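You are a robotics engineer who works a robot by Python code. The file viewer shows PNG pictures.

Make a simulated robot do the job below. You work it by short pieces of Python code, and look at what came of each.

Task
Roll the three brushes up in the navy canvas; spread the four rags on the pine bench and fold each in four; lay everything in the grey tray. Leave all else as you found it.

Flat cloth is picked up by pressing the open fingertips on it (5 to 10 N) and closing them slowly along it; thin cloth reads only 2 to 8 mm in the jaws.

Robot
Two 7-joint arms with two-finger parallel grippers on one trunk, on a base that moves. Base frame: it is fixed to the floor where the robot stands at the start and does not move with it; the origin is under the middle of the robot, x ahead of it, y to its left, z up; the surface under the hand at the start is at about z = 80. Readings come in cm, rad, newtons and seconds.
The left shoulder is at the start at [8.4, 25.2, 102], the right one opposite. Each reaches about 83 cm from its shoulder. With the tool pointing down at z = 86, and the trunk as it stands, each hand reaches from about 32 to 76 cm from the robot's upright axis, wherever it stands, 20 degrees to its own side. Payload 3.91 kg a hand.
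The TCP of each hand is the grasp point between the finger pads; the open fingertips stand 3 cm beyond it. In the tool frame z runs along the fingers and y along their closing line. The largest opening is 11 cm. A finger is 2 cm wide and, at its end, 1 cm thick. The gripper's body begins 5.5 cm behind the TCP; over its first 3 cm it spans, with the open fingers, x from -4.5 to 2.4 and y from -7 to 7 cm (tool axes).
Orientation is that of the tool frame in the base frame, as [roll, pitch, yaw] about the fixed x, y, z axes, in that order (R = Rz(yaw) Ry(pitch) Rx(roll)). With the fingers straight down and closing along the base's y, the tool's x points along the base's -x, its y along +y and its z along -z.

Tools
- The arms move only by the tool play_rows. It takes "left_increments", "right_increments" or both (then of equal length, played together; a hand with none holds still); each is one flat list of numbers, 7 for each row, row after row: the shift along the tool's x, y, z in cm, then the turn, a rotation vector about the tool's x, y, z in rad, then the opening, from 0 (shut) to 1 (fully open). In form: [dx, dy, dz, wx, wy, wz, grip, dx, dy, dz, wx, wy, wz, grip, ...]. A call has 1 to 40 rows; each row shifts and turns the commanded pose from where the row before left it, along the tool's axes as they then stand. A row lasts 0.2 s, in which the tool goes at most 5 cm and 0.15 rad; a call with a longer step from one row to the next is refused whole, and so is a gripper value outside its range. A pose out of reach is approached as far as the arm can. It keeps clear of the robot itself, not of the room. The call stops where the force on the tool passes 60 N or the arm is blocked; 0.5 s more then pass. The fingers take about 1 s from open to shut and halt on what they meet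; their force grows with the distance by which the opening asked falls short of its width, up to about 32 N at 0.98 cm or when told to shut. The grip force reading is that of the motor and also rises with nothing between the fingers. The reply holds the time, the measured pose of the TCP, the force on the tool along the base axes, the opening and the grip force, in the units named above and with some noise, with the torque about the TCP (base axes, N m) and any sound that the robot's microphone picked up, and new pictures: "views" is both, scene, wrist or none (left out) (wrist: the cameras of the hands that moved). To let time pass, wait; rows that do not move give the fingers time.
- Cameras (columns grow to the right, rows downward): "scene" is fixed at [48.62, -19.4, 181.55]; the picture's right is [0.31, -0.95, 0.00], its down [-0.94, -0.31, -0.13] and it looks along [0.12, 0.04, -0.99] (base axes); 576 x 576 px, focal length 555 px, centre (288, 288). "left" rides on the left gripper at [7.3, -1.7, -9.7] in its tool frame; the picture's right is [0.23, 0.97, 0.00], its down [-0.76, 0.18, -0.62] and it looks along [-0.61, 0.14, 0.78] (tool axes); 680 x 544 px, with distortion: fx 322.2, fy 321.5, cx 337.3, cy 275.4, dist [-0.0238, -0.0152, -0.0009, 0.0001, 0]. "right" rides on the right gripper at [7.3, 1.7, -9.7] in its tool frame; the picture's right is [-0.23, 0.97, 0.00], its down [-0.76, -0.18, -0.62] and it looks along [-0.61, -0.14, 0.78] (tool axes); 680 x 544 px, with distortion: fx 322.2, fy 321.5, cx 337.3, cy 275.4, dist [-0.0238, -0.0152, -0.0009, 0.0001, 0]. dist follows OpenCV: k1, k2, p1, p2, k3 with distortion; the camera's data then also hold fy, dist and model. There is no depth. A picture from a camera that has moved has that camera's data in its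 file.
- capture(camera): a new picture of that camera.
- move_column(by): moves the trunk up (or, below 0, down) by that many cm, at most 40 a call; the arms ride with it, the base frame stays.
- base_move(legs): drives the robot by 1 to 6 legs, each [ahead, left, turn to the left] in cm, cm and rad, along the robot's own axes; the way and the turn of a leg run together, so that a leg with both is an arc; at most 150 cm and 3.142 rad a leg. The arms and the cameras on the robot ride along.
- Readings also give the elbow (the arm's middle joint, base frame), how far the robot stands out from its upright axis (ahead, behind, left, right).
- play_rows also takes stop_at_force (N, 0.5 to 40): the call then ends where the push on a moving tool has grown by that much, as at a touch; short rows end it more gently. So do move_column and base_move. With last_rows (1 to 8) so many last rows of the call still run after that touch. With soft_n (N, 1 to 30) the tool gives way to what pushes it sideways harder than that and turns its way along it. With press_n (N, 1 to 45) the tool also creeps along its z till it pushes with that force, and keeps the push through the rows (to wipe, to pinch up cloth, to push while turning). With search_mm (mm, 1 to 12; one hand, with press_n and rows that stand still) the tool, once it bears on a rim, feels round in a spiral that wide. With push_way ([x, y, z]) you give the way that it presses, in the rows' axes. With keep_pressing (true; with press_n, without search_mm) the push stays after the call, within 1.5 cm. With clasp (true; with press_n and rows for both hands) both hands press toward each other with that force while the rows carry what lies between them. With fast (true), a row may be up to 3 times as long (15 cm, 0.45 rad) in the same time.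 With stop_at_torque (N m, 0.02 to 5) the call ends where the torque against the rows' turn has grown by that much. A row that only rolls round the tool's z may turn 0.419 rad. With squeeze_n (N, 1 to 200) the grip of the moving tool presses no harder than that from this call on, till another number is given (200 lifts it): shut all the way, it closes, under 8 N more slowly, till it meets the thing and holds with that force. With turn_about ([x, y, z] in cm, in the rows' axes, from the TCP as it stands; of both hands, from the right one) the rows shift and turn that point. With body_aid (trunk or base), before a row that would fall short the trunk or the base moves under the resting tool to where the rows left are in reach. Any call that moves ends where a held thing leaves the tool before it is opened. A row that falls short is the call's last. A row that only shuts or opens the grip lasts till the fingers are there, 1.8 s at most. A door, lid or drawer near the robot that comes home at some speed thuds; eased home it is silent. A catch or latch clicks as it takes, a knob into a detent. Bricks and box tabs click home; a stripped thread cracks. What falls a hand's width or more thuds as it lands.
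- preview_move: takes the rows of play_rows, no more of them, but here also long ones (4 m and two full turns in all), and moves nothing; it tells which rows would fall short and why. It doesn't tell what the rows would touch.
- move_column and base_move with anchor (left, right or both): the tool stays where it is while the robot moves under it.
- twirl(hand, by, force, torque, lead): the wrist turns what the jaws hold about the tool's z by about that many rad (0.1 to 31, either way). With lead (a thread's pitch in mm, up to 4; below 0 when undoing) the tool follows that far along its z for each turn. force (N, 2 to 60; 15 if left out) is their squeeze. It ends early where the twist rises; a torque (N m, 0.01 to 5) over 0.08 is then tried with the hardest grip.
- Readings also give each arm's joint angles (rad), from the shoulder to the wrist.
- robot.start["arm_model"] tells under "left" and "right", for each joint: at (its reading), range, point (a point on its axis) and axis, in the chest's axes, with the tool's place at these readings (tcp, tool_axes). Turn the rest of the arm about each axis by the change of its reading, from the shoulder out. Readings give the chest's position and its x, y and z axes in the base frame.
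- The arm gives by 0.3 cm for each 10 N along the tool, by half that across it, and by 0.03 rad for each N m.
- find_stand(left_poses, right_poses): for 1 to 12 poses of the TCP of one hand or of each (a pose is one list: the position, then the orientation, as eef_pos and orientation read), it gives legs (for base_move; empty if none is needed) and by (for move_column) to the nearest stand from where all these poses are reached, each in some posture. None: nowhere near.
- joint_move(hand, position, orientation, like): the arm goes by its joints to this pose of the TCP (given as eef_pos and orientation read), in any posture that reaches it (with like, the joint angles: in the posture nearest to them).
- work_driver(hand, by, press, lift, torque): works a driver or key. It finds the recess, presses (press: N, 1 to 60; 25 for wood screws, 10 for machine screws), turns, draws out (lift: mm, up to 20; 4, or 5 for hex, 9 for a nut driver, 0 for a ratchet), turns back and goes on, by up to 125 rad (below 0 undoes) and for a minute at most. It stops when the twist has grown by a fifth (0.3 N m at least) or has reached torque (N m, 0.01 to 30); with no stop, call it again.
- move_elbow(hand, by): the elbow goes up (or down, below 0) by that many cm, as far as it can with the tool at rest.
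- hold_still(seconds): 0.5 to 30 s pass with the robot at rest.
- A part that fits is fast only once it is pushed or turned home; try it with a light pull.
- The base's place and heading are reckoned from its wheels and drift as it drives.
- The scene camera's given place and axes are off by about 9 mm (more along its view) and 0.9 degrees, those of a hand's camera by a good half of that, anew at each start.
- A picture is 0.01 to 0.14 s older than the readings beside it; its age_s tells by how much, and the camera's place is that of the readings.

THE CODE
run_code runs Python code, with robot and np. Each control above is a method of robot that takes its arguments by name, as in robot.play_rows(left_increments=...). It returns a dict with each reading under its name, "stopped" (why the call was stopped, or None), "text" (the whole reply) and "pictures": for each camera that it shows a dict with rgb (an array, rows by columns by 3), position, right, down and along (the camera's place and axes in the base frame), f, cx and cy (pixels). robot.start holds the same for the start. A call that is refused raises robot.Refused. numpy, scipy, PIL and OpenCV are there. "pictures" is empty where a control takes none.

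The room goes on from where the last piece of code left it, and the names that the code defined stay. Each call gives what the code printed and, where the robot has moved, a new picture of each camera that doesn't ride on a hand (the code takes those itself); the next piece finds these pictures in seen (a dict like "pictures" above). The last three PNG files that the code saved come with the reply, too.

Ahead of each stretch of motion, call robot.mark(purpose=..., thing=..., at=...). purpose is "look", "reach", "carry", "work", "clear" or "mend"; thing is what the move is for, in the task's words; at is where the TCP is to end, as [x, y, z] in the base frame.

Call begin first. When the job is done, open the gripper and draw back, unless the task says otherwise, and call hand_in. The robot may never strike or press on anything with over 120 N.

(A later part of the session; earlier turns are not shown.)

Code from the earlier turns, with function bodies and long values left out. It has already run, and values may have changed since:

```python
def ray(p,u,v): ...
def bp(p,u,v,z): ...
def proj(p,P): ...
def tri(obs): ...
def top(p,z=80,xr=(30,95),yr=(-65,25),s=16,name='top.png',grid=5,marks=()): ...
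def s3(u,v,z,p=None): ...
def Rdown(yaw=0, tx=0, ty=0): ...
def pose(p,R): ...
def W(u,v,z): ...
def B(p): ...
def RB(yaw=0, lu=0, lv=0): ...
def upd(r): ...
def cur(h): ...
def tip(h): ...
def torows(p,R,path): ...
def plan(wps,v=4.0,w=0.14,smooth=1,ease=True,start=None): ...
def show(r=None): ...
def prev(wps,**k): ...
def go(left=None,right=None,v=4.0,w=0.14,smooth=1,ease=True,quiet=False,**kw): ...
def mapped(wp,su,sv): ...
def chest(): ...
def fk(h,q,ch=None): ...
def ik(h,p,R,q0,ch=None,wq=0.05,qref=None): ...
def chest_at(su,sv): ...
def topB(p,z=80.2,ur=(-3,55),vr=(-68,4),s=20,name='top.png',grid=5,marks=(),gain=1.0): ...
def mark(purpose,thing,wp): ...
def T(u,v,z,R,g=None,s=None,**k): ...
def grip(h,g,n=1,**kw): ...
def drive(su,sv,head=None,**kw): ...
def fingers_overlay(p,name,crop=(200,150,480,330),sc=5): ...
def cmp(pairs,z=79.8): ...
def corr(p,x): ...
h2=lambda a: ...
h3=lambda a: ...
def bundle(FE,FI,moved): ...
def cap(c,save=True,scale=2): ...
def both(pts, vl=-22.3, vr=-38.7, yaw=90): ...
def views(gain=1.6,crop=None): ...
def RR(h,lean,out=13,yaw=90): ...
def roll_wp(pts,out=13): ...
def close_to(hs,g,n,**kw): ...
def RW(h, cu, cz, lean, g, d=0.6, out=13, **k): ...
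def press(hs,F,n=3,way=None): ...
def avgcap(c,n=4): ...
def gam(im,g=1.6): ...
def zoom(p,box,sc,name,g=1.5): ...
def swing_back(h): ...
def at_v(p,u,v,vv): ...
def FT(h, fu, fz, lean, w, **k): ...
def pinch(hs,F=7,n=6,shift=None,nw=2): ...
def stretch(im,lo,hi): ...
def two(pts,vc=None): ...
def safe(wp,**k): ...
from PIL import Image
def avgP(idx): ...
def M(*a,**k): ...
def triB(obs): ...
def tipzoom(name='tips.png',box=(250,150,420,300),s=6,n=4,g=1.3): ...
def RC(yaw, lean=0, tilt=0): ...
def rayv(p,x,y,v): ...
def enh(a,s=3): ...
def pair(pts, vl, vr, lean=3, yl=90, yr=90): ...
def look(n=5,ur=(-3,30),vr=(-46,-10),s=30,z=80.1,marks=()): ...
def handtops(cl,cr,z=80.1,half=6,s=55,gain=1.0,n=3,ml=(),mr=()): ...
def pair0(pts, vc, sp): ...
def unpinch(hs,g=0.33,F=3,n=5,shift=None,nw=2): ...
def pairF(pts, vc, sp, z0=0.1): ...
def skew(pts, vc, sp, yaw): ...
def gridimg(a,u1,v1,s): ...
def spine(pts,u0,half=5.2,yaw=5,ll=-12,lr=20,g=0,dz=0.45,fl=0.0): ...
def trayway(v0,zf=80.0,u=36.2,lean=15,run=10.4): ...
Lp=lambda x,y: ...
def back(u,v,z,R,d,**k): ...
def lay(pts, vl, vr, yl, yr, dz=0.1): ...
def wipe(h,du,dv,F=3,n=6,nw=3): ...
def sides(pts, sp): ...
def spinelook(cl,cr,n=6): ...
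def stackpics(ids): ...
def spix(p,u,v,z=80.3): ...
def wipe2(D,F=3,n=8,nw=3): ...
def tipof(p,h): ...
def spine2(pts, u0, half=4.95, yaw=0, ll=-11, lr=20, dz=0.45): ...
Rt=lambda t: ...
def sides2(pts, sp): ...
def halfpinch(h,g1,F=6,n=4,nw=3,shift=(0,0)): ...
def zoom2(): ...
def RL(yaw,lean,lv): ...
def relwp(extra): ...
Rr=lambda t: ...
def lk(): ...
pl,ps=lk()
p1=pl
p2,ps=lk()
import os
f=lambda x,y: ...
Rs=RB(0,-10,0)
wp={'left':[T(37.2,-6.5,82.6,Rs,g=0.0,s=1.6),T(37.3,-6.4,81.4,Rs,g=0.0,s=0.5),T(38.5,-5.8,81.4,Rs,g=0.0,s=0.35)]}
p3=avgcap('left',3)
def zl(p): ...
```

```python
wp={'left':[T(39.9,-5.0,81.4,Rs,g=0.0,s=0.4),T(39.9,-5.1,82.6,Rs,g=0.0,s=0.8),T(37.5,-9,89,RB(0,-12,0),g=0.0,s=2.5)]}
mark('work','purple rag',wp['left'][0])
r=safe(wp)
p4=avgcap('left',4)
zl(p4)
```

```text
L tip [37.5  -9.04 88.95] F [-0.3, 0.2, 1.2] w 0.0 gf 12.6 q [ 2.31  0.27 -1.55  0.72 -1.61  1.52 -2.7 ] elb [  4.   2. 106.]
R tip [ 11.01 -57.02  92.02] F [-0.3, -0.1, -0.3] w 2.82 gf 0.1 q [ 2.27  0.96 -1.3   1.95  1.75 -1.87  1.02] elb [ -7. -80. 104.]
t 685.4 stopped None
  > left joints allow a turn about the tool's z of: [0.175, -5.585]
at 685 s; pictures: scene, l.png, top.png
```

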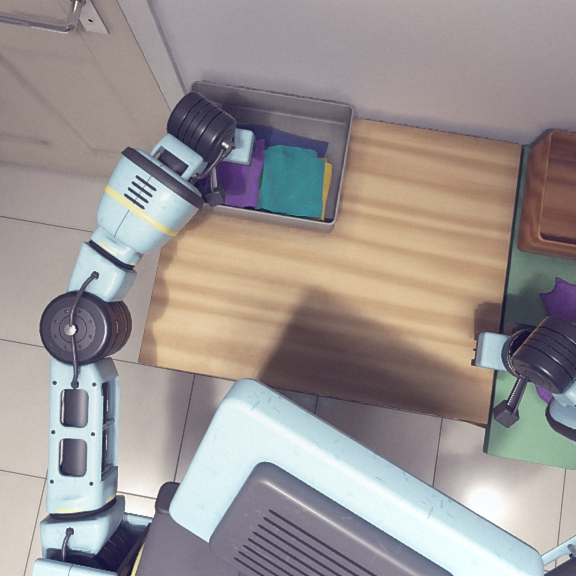

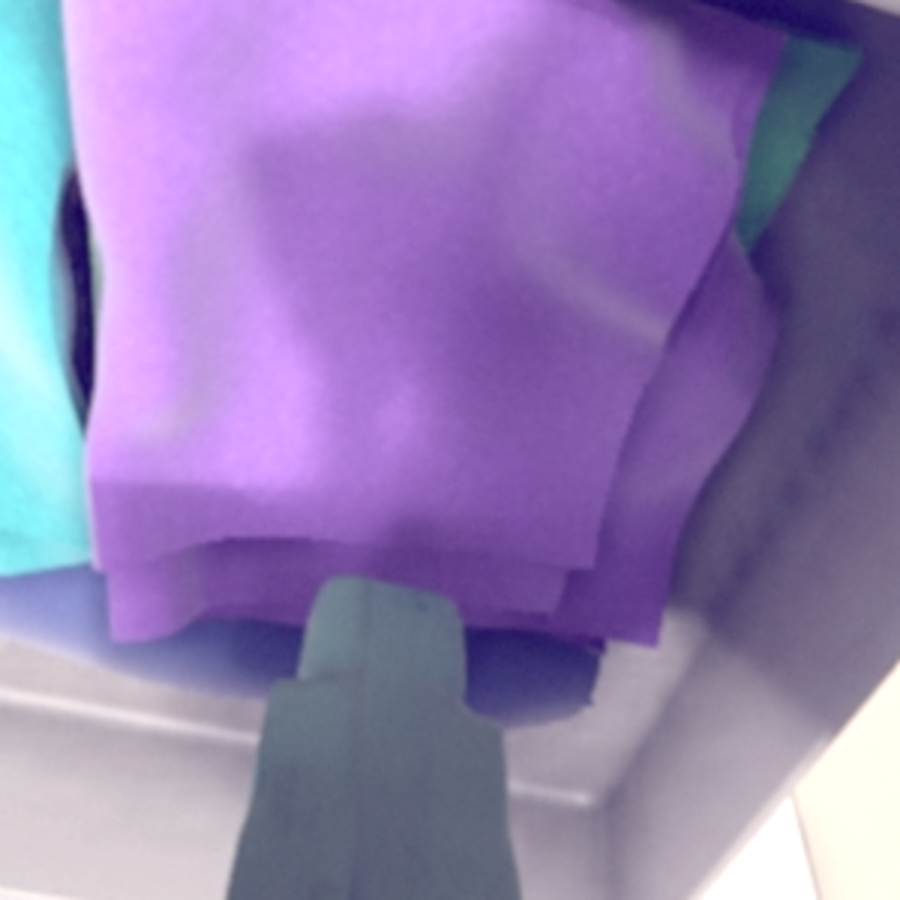

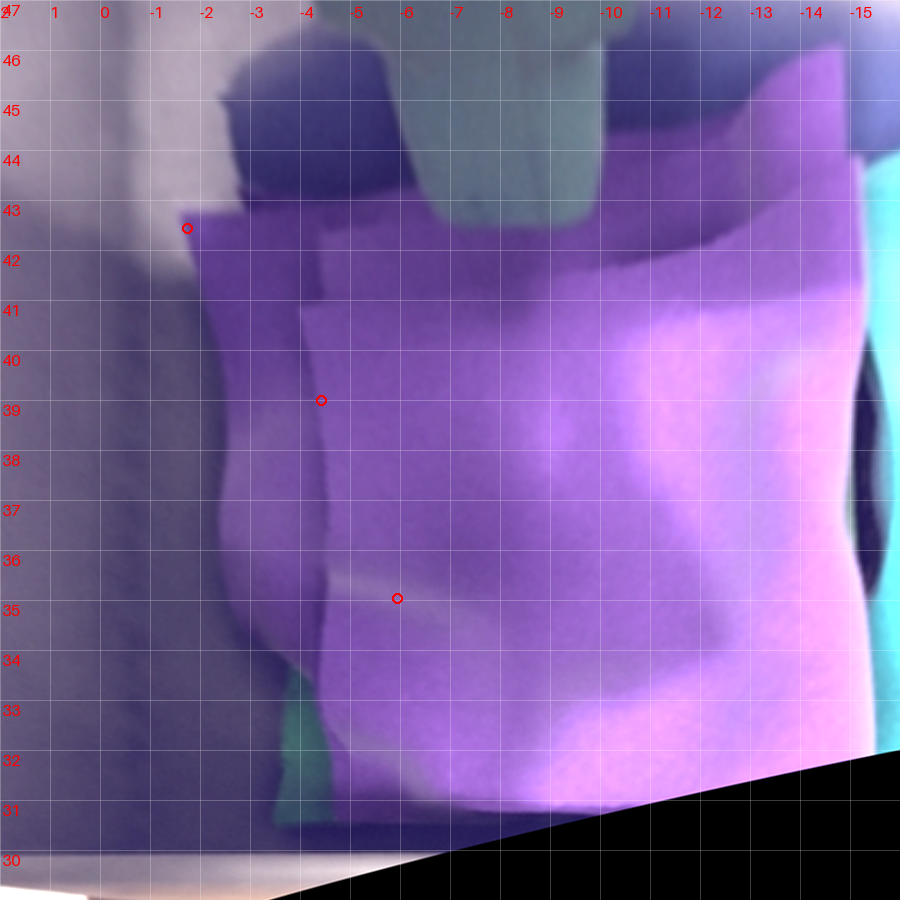

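```python
wp={'left':[T(33,-8,95,RB(0,-10,0),g=0.5,s=3),T(17,-3,98,RB(0,-5,0),g=1.0,s=4)],'right':[T(11,-57,93.5,RC(0),g=0.6),T(11,-57,98,RC(0),g=1.0)]}
mark('clear','purple rag',wp['left'][-1])
r=safe(wp)
robot.hold_still(seconds=1.0)
ps=avgcap('scene',6)
a=ps['rgb'][70:240,160:365]; Image.fromarray((np.clip((a/255.)**(1/1.4),0,1)*255).astype('uint8')).resize((1230,1020),Image.BICUBIC).save('s.png')
s0=robot.start['pictures']['scene']['rgb']
Image.fromarray(np.hstack([s0,ps['rgb']])).resize((1728,864),Image.LANCZOS).save('cmp.png')
pl=avgcap('left',3); Image.fromarray((np.clip((pl['rgb']/255.)**(1/1.3),0,1)*255).astype('uint8')).resize((1360,1088),Image.LANCZOS).save('l.png')
```

```text
L tip [16.95 -3.05 97.94] F [-0.5, -0.1, 0.7] w 11.0 gf 0.1 q [ 2.48  0.83 -1.44  1.7  -1.39  1.83 -2.24] elb [ -5.  18. 109.]
R tip [ 10.95 -57.    98.01] F [-0.4, -0.2, -0.4] w 11.0 gf 0.1 q [ 2.51  0.94 -1.44  1.87  1.89 -1.89  1.  ] elb [ -7. -80. 109.]
t 687.7 stopped None
  > left joints allow a turn about the tool's z of: [0.698, -5.236]
  > right joints allow a turn about the tool's z of: [2.094, -4.014]
at 689 s; pictures: scene, s.png, cmp.png, l.png
```

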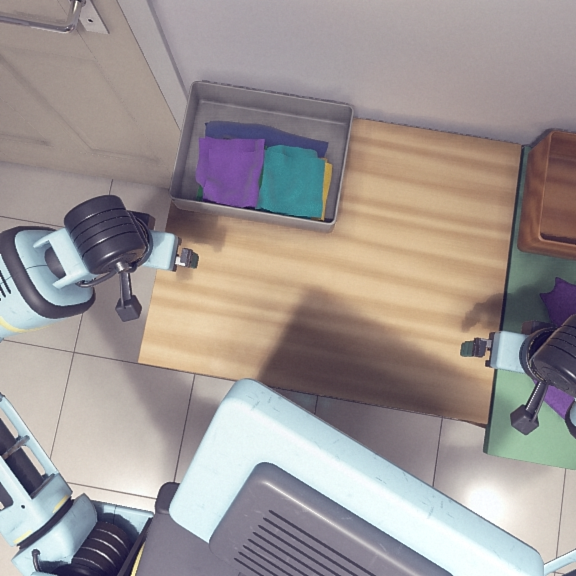

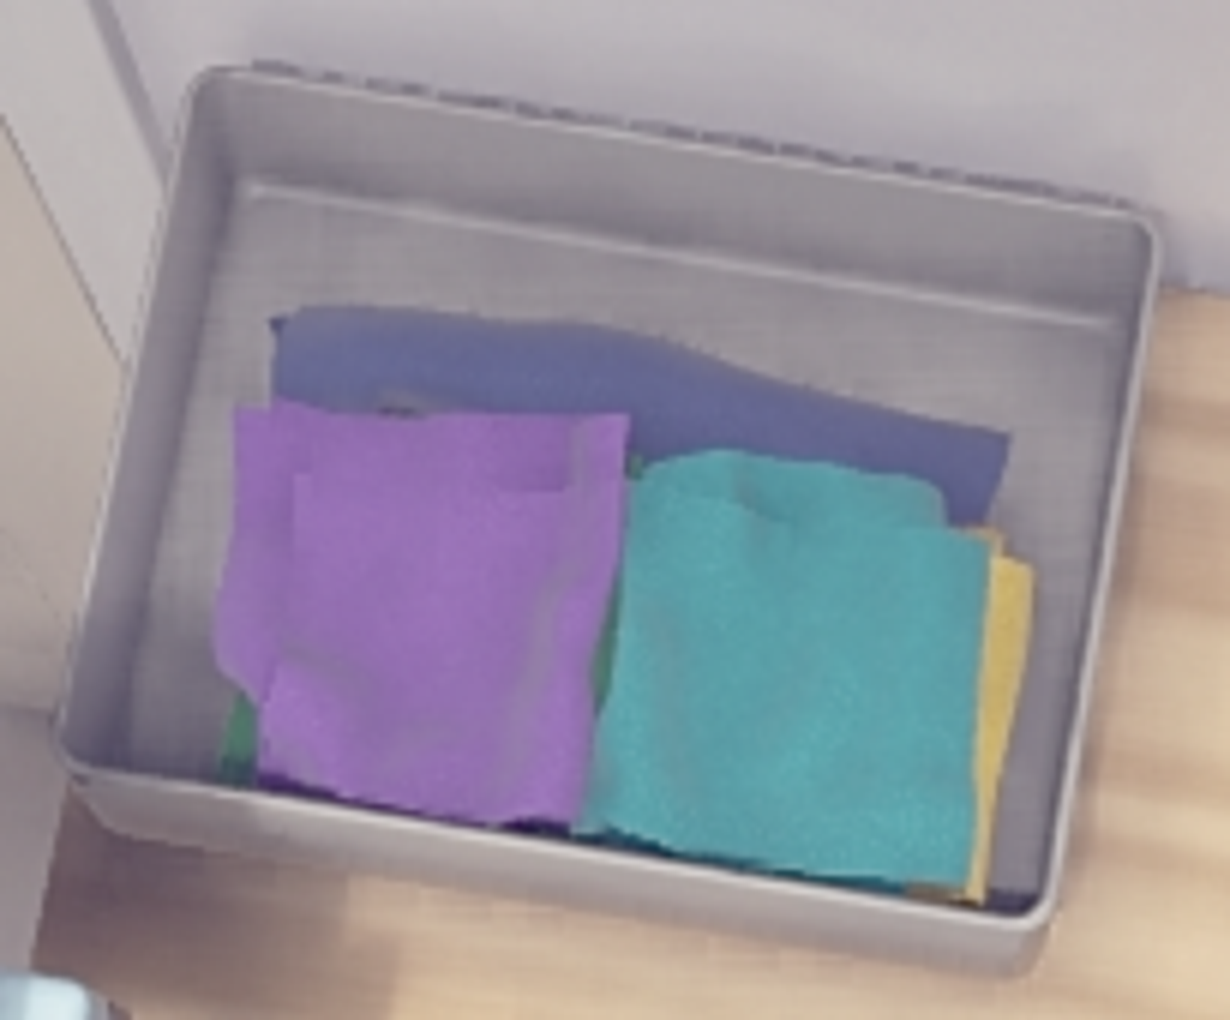

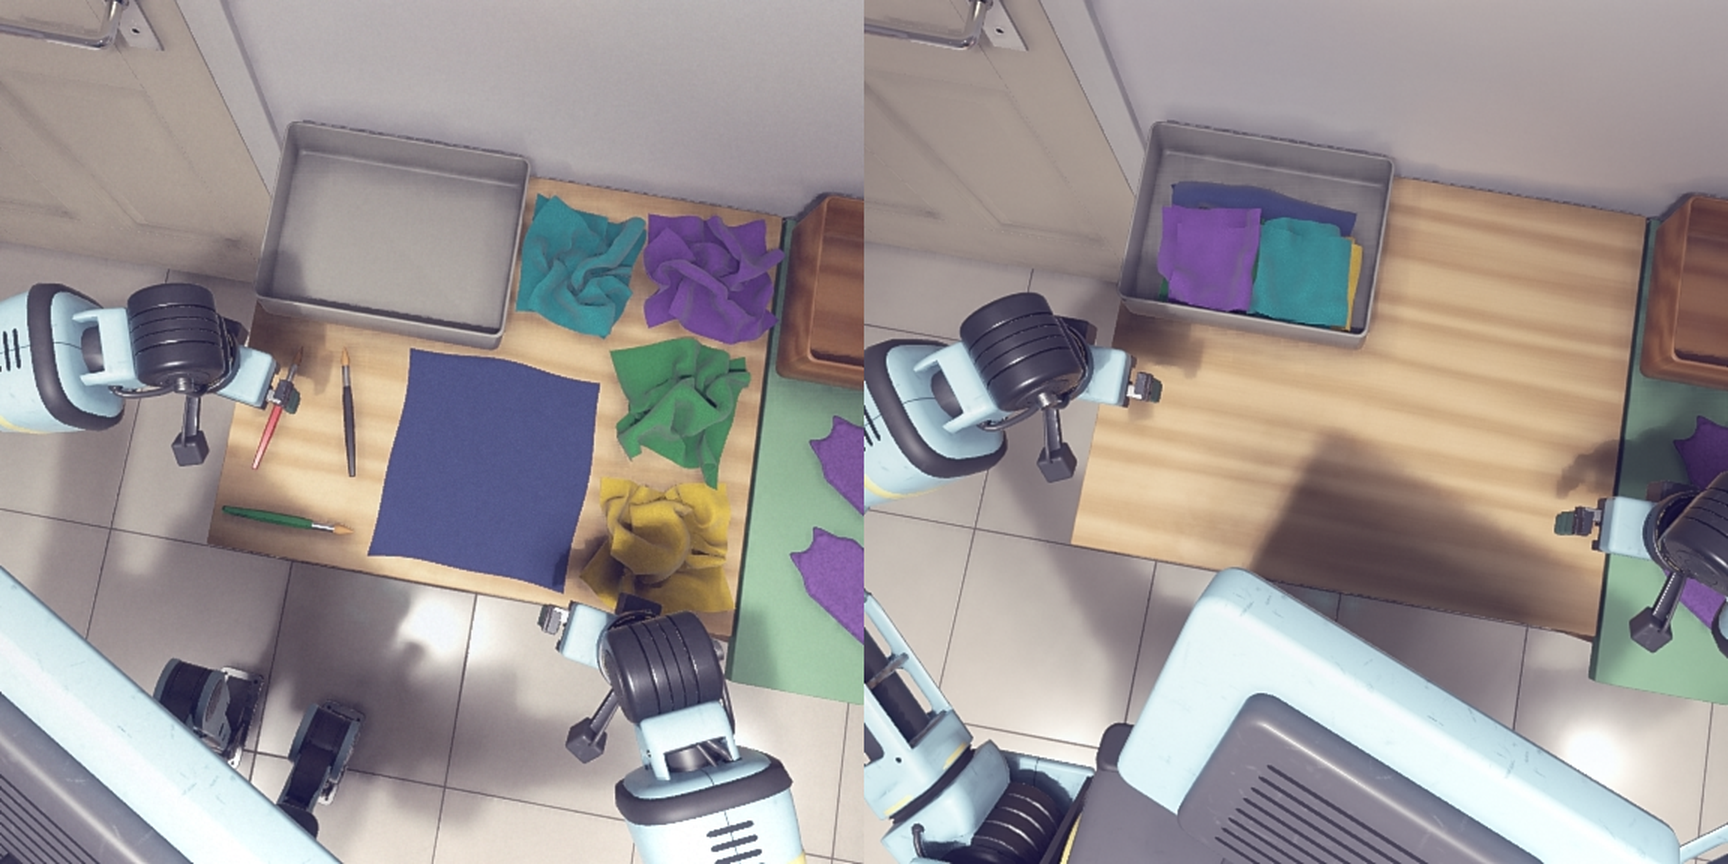

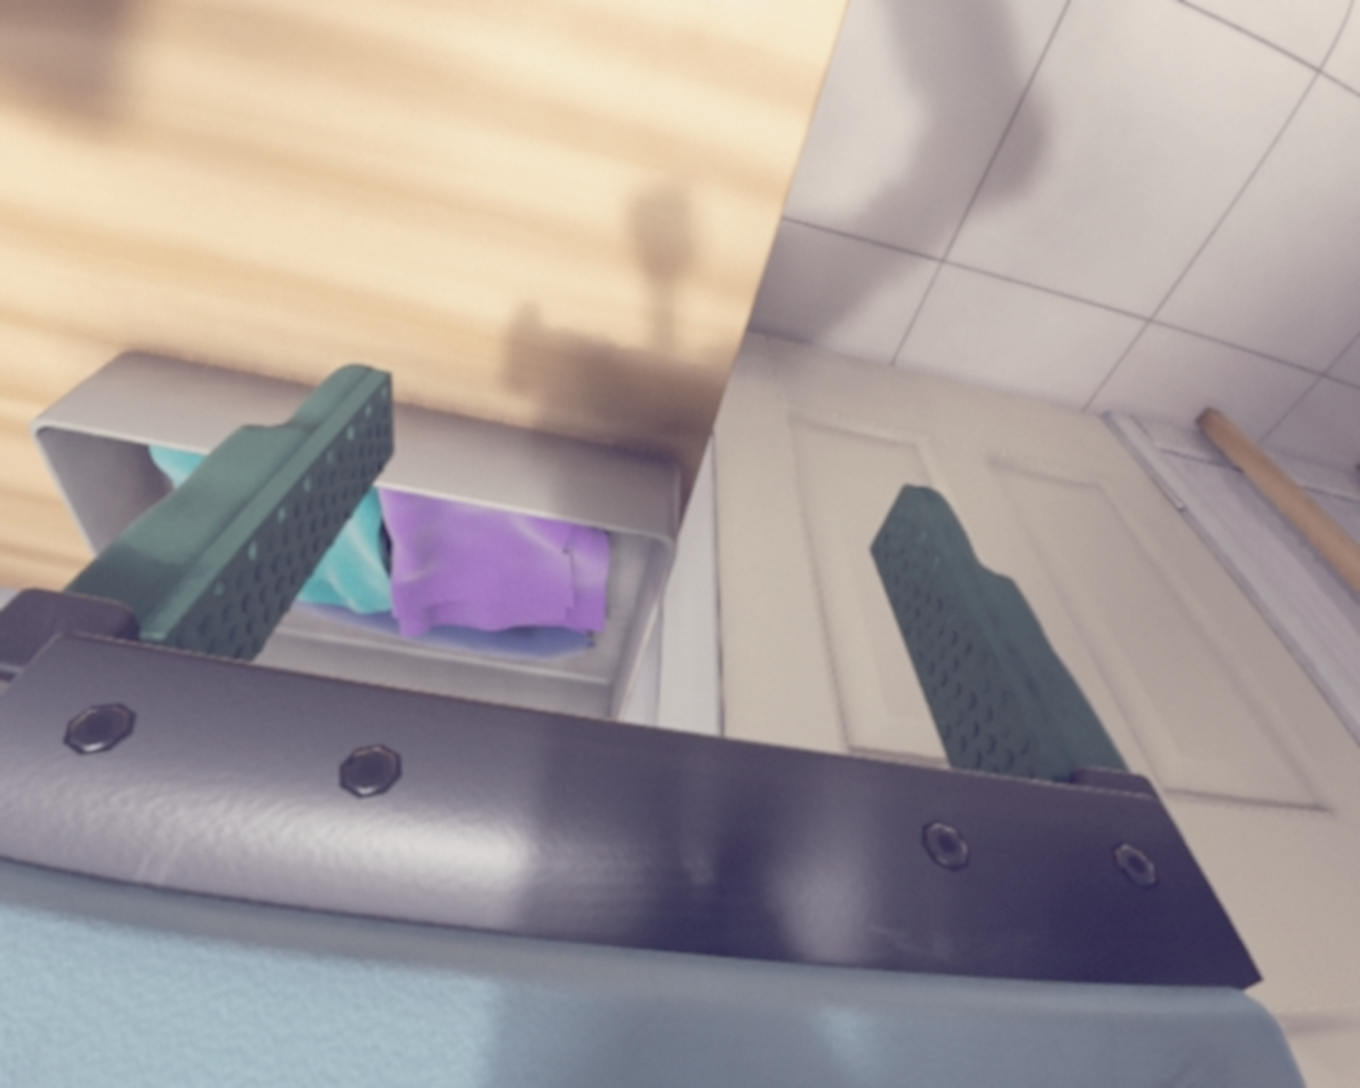

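Request:
hand_in()

```text
Handed in.
```

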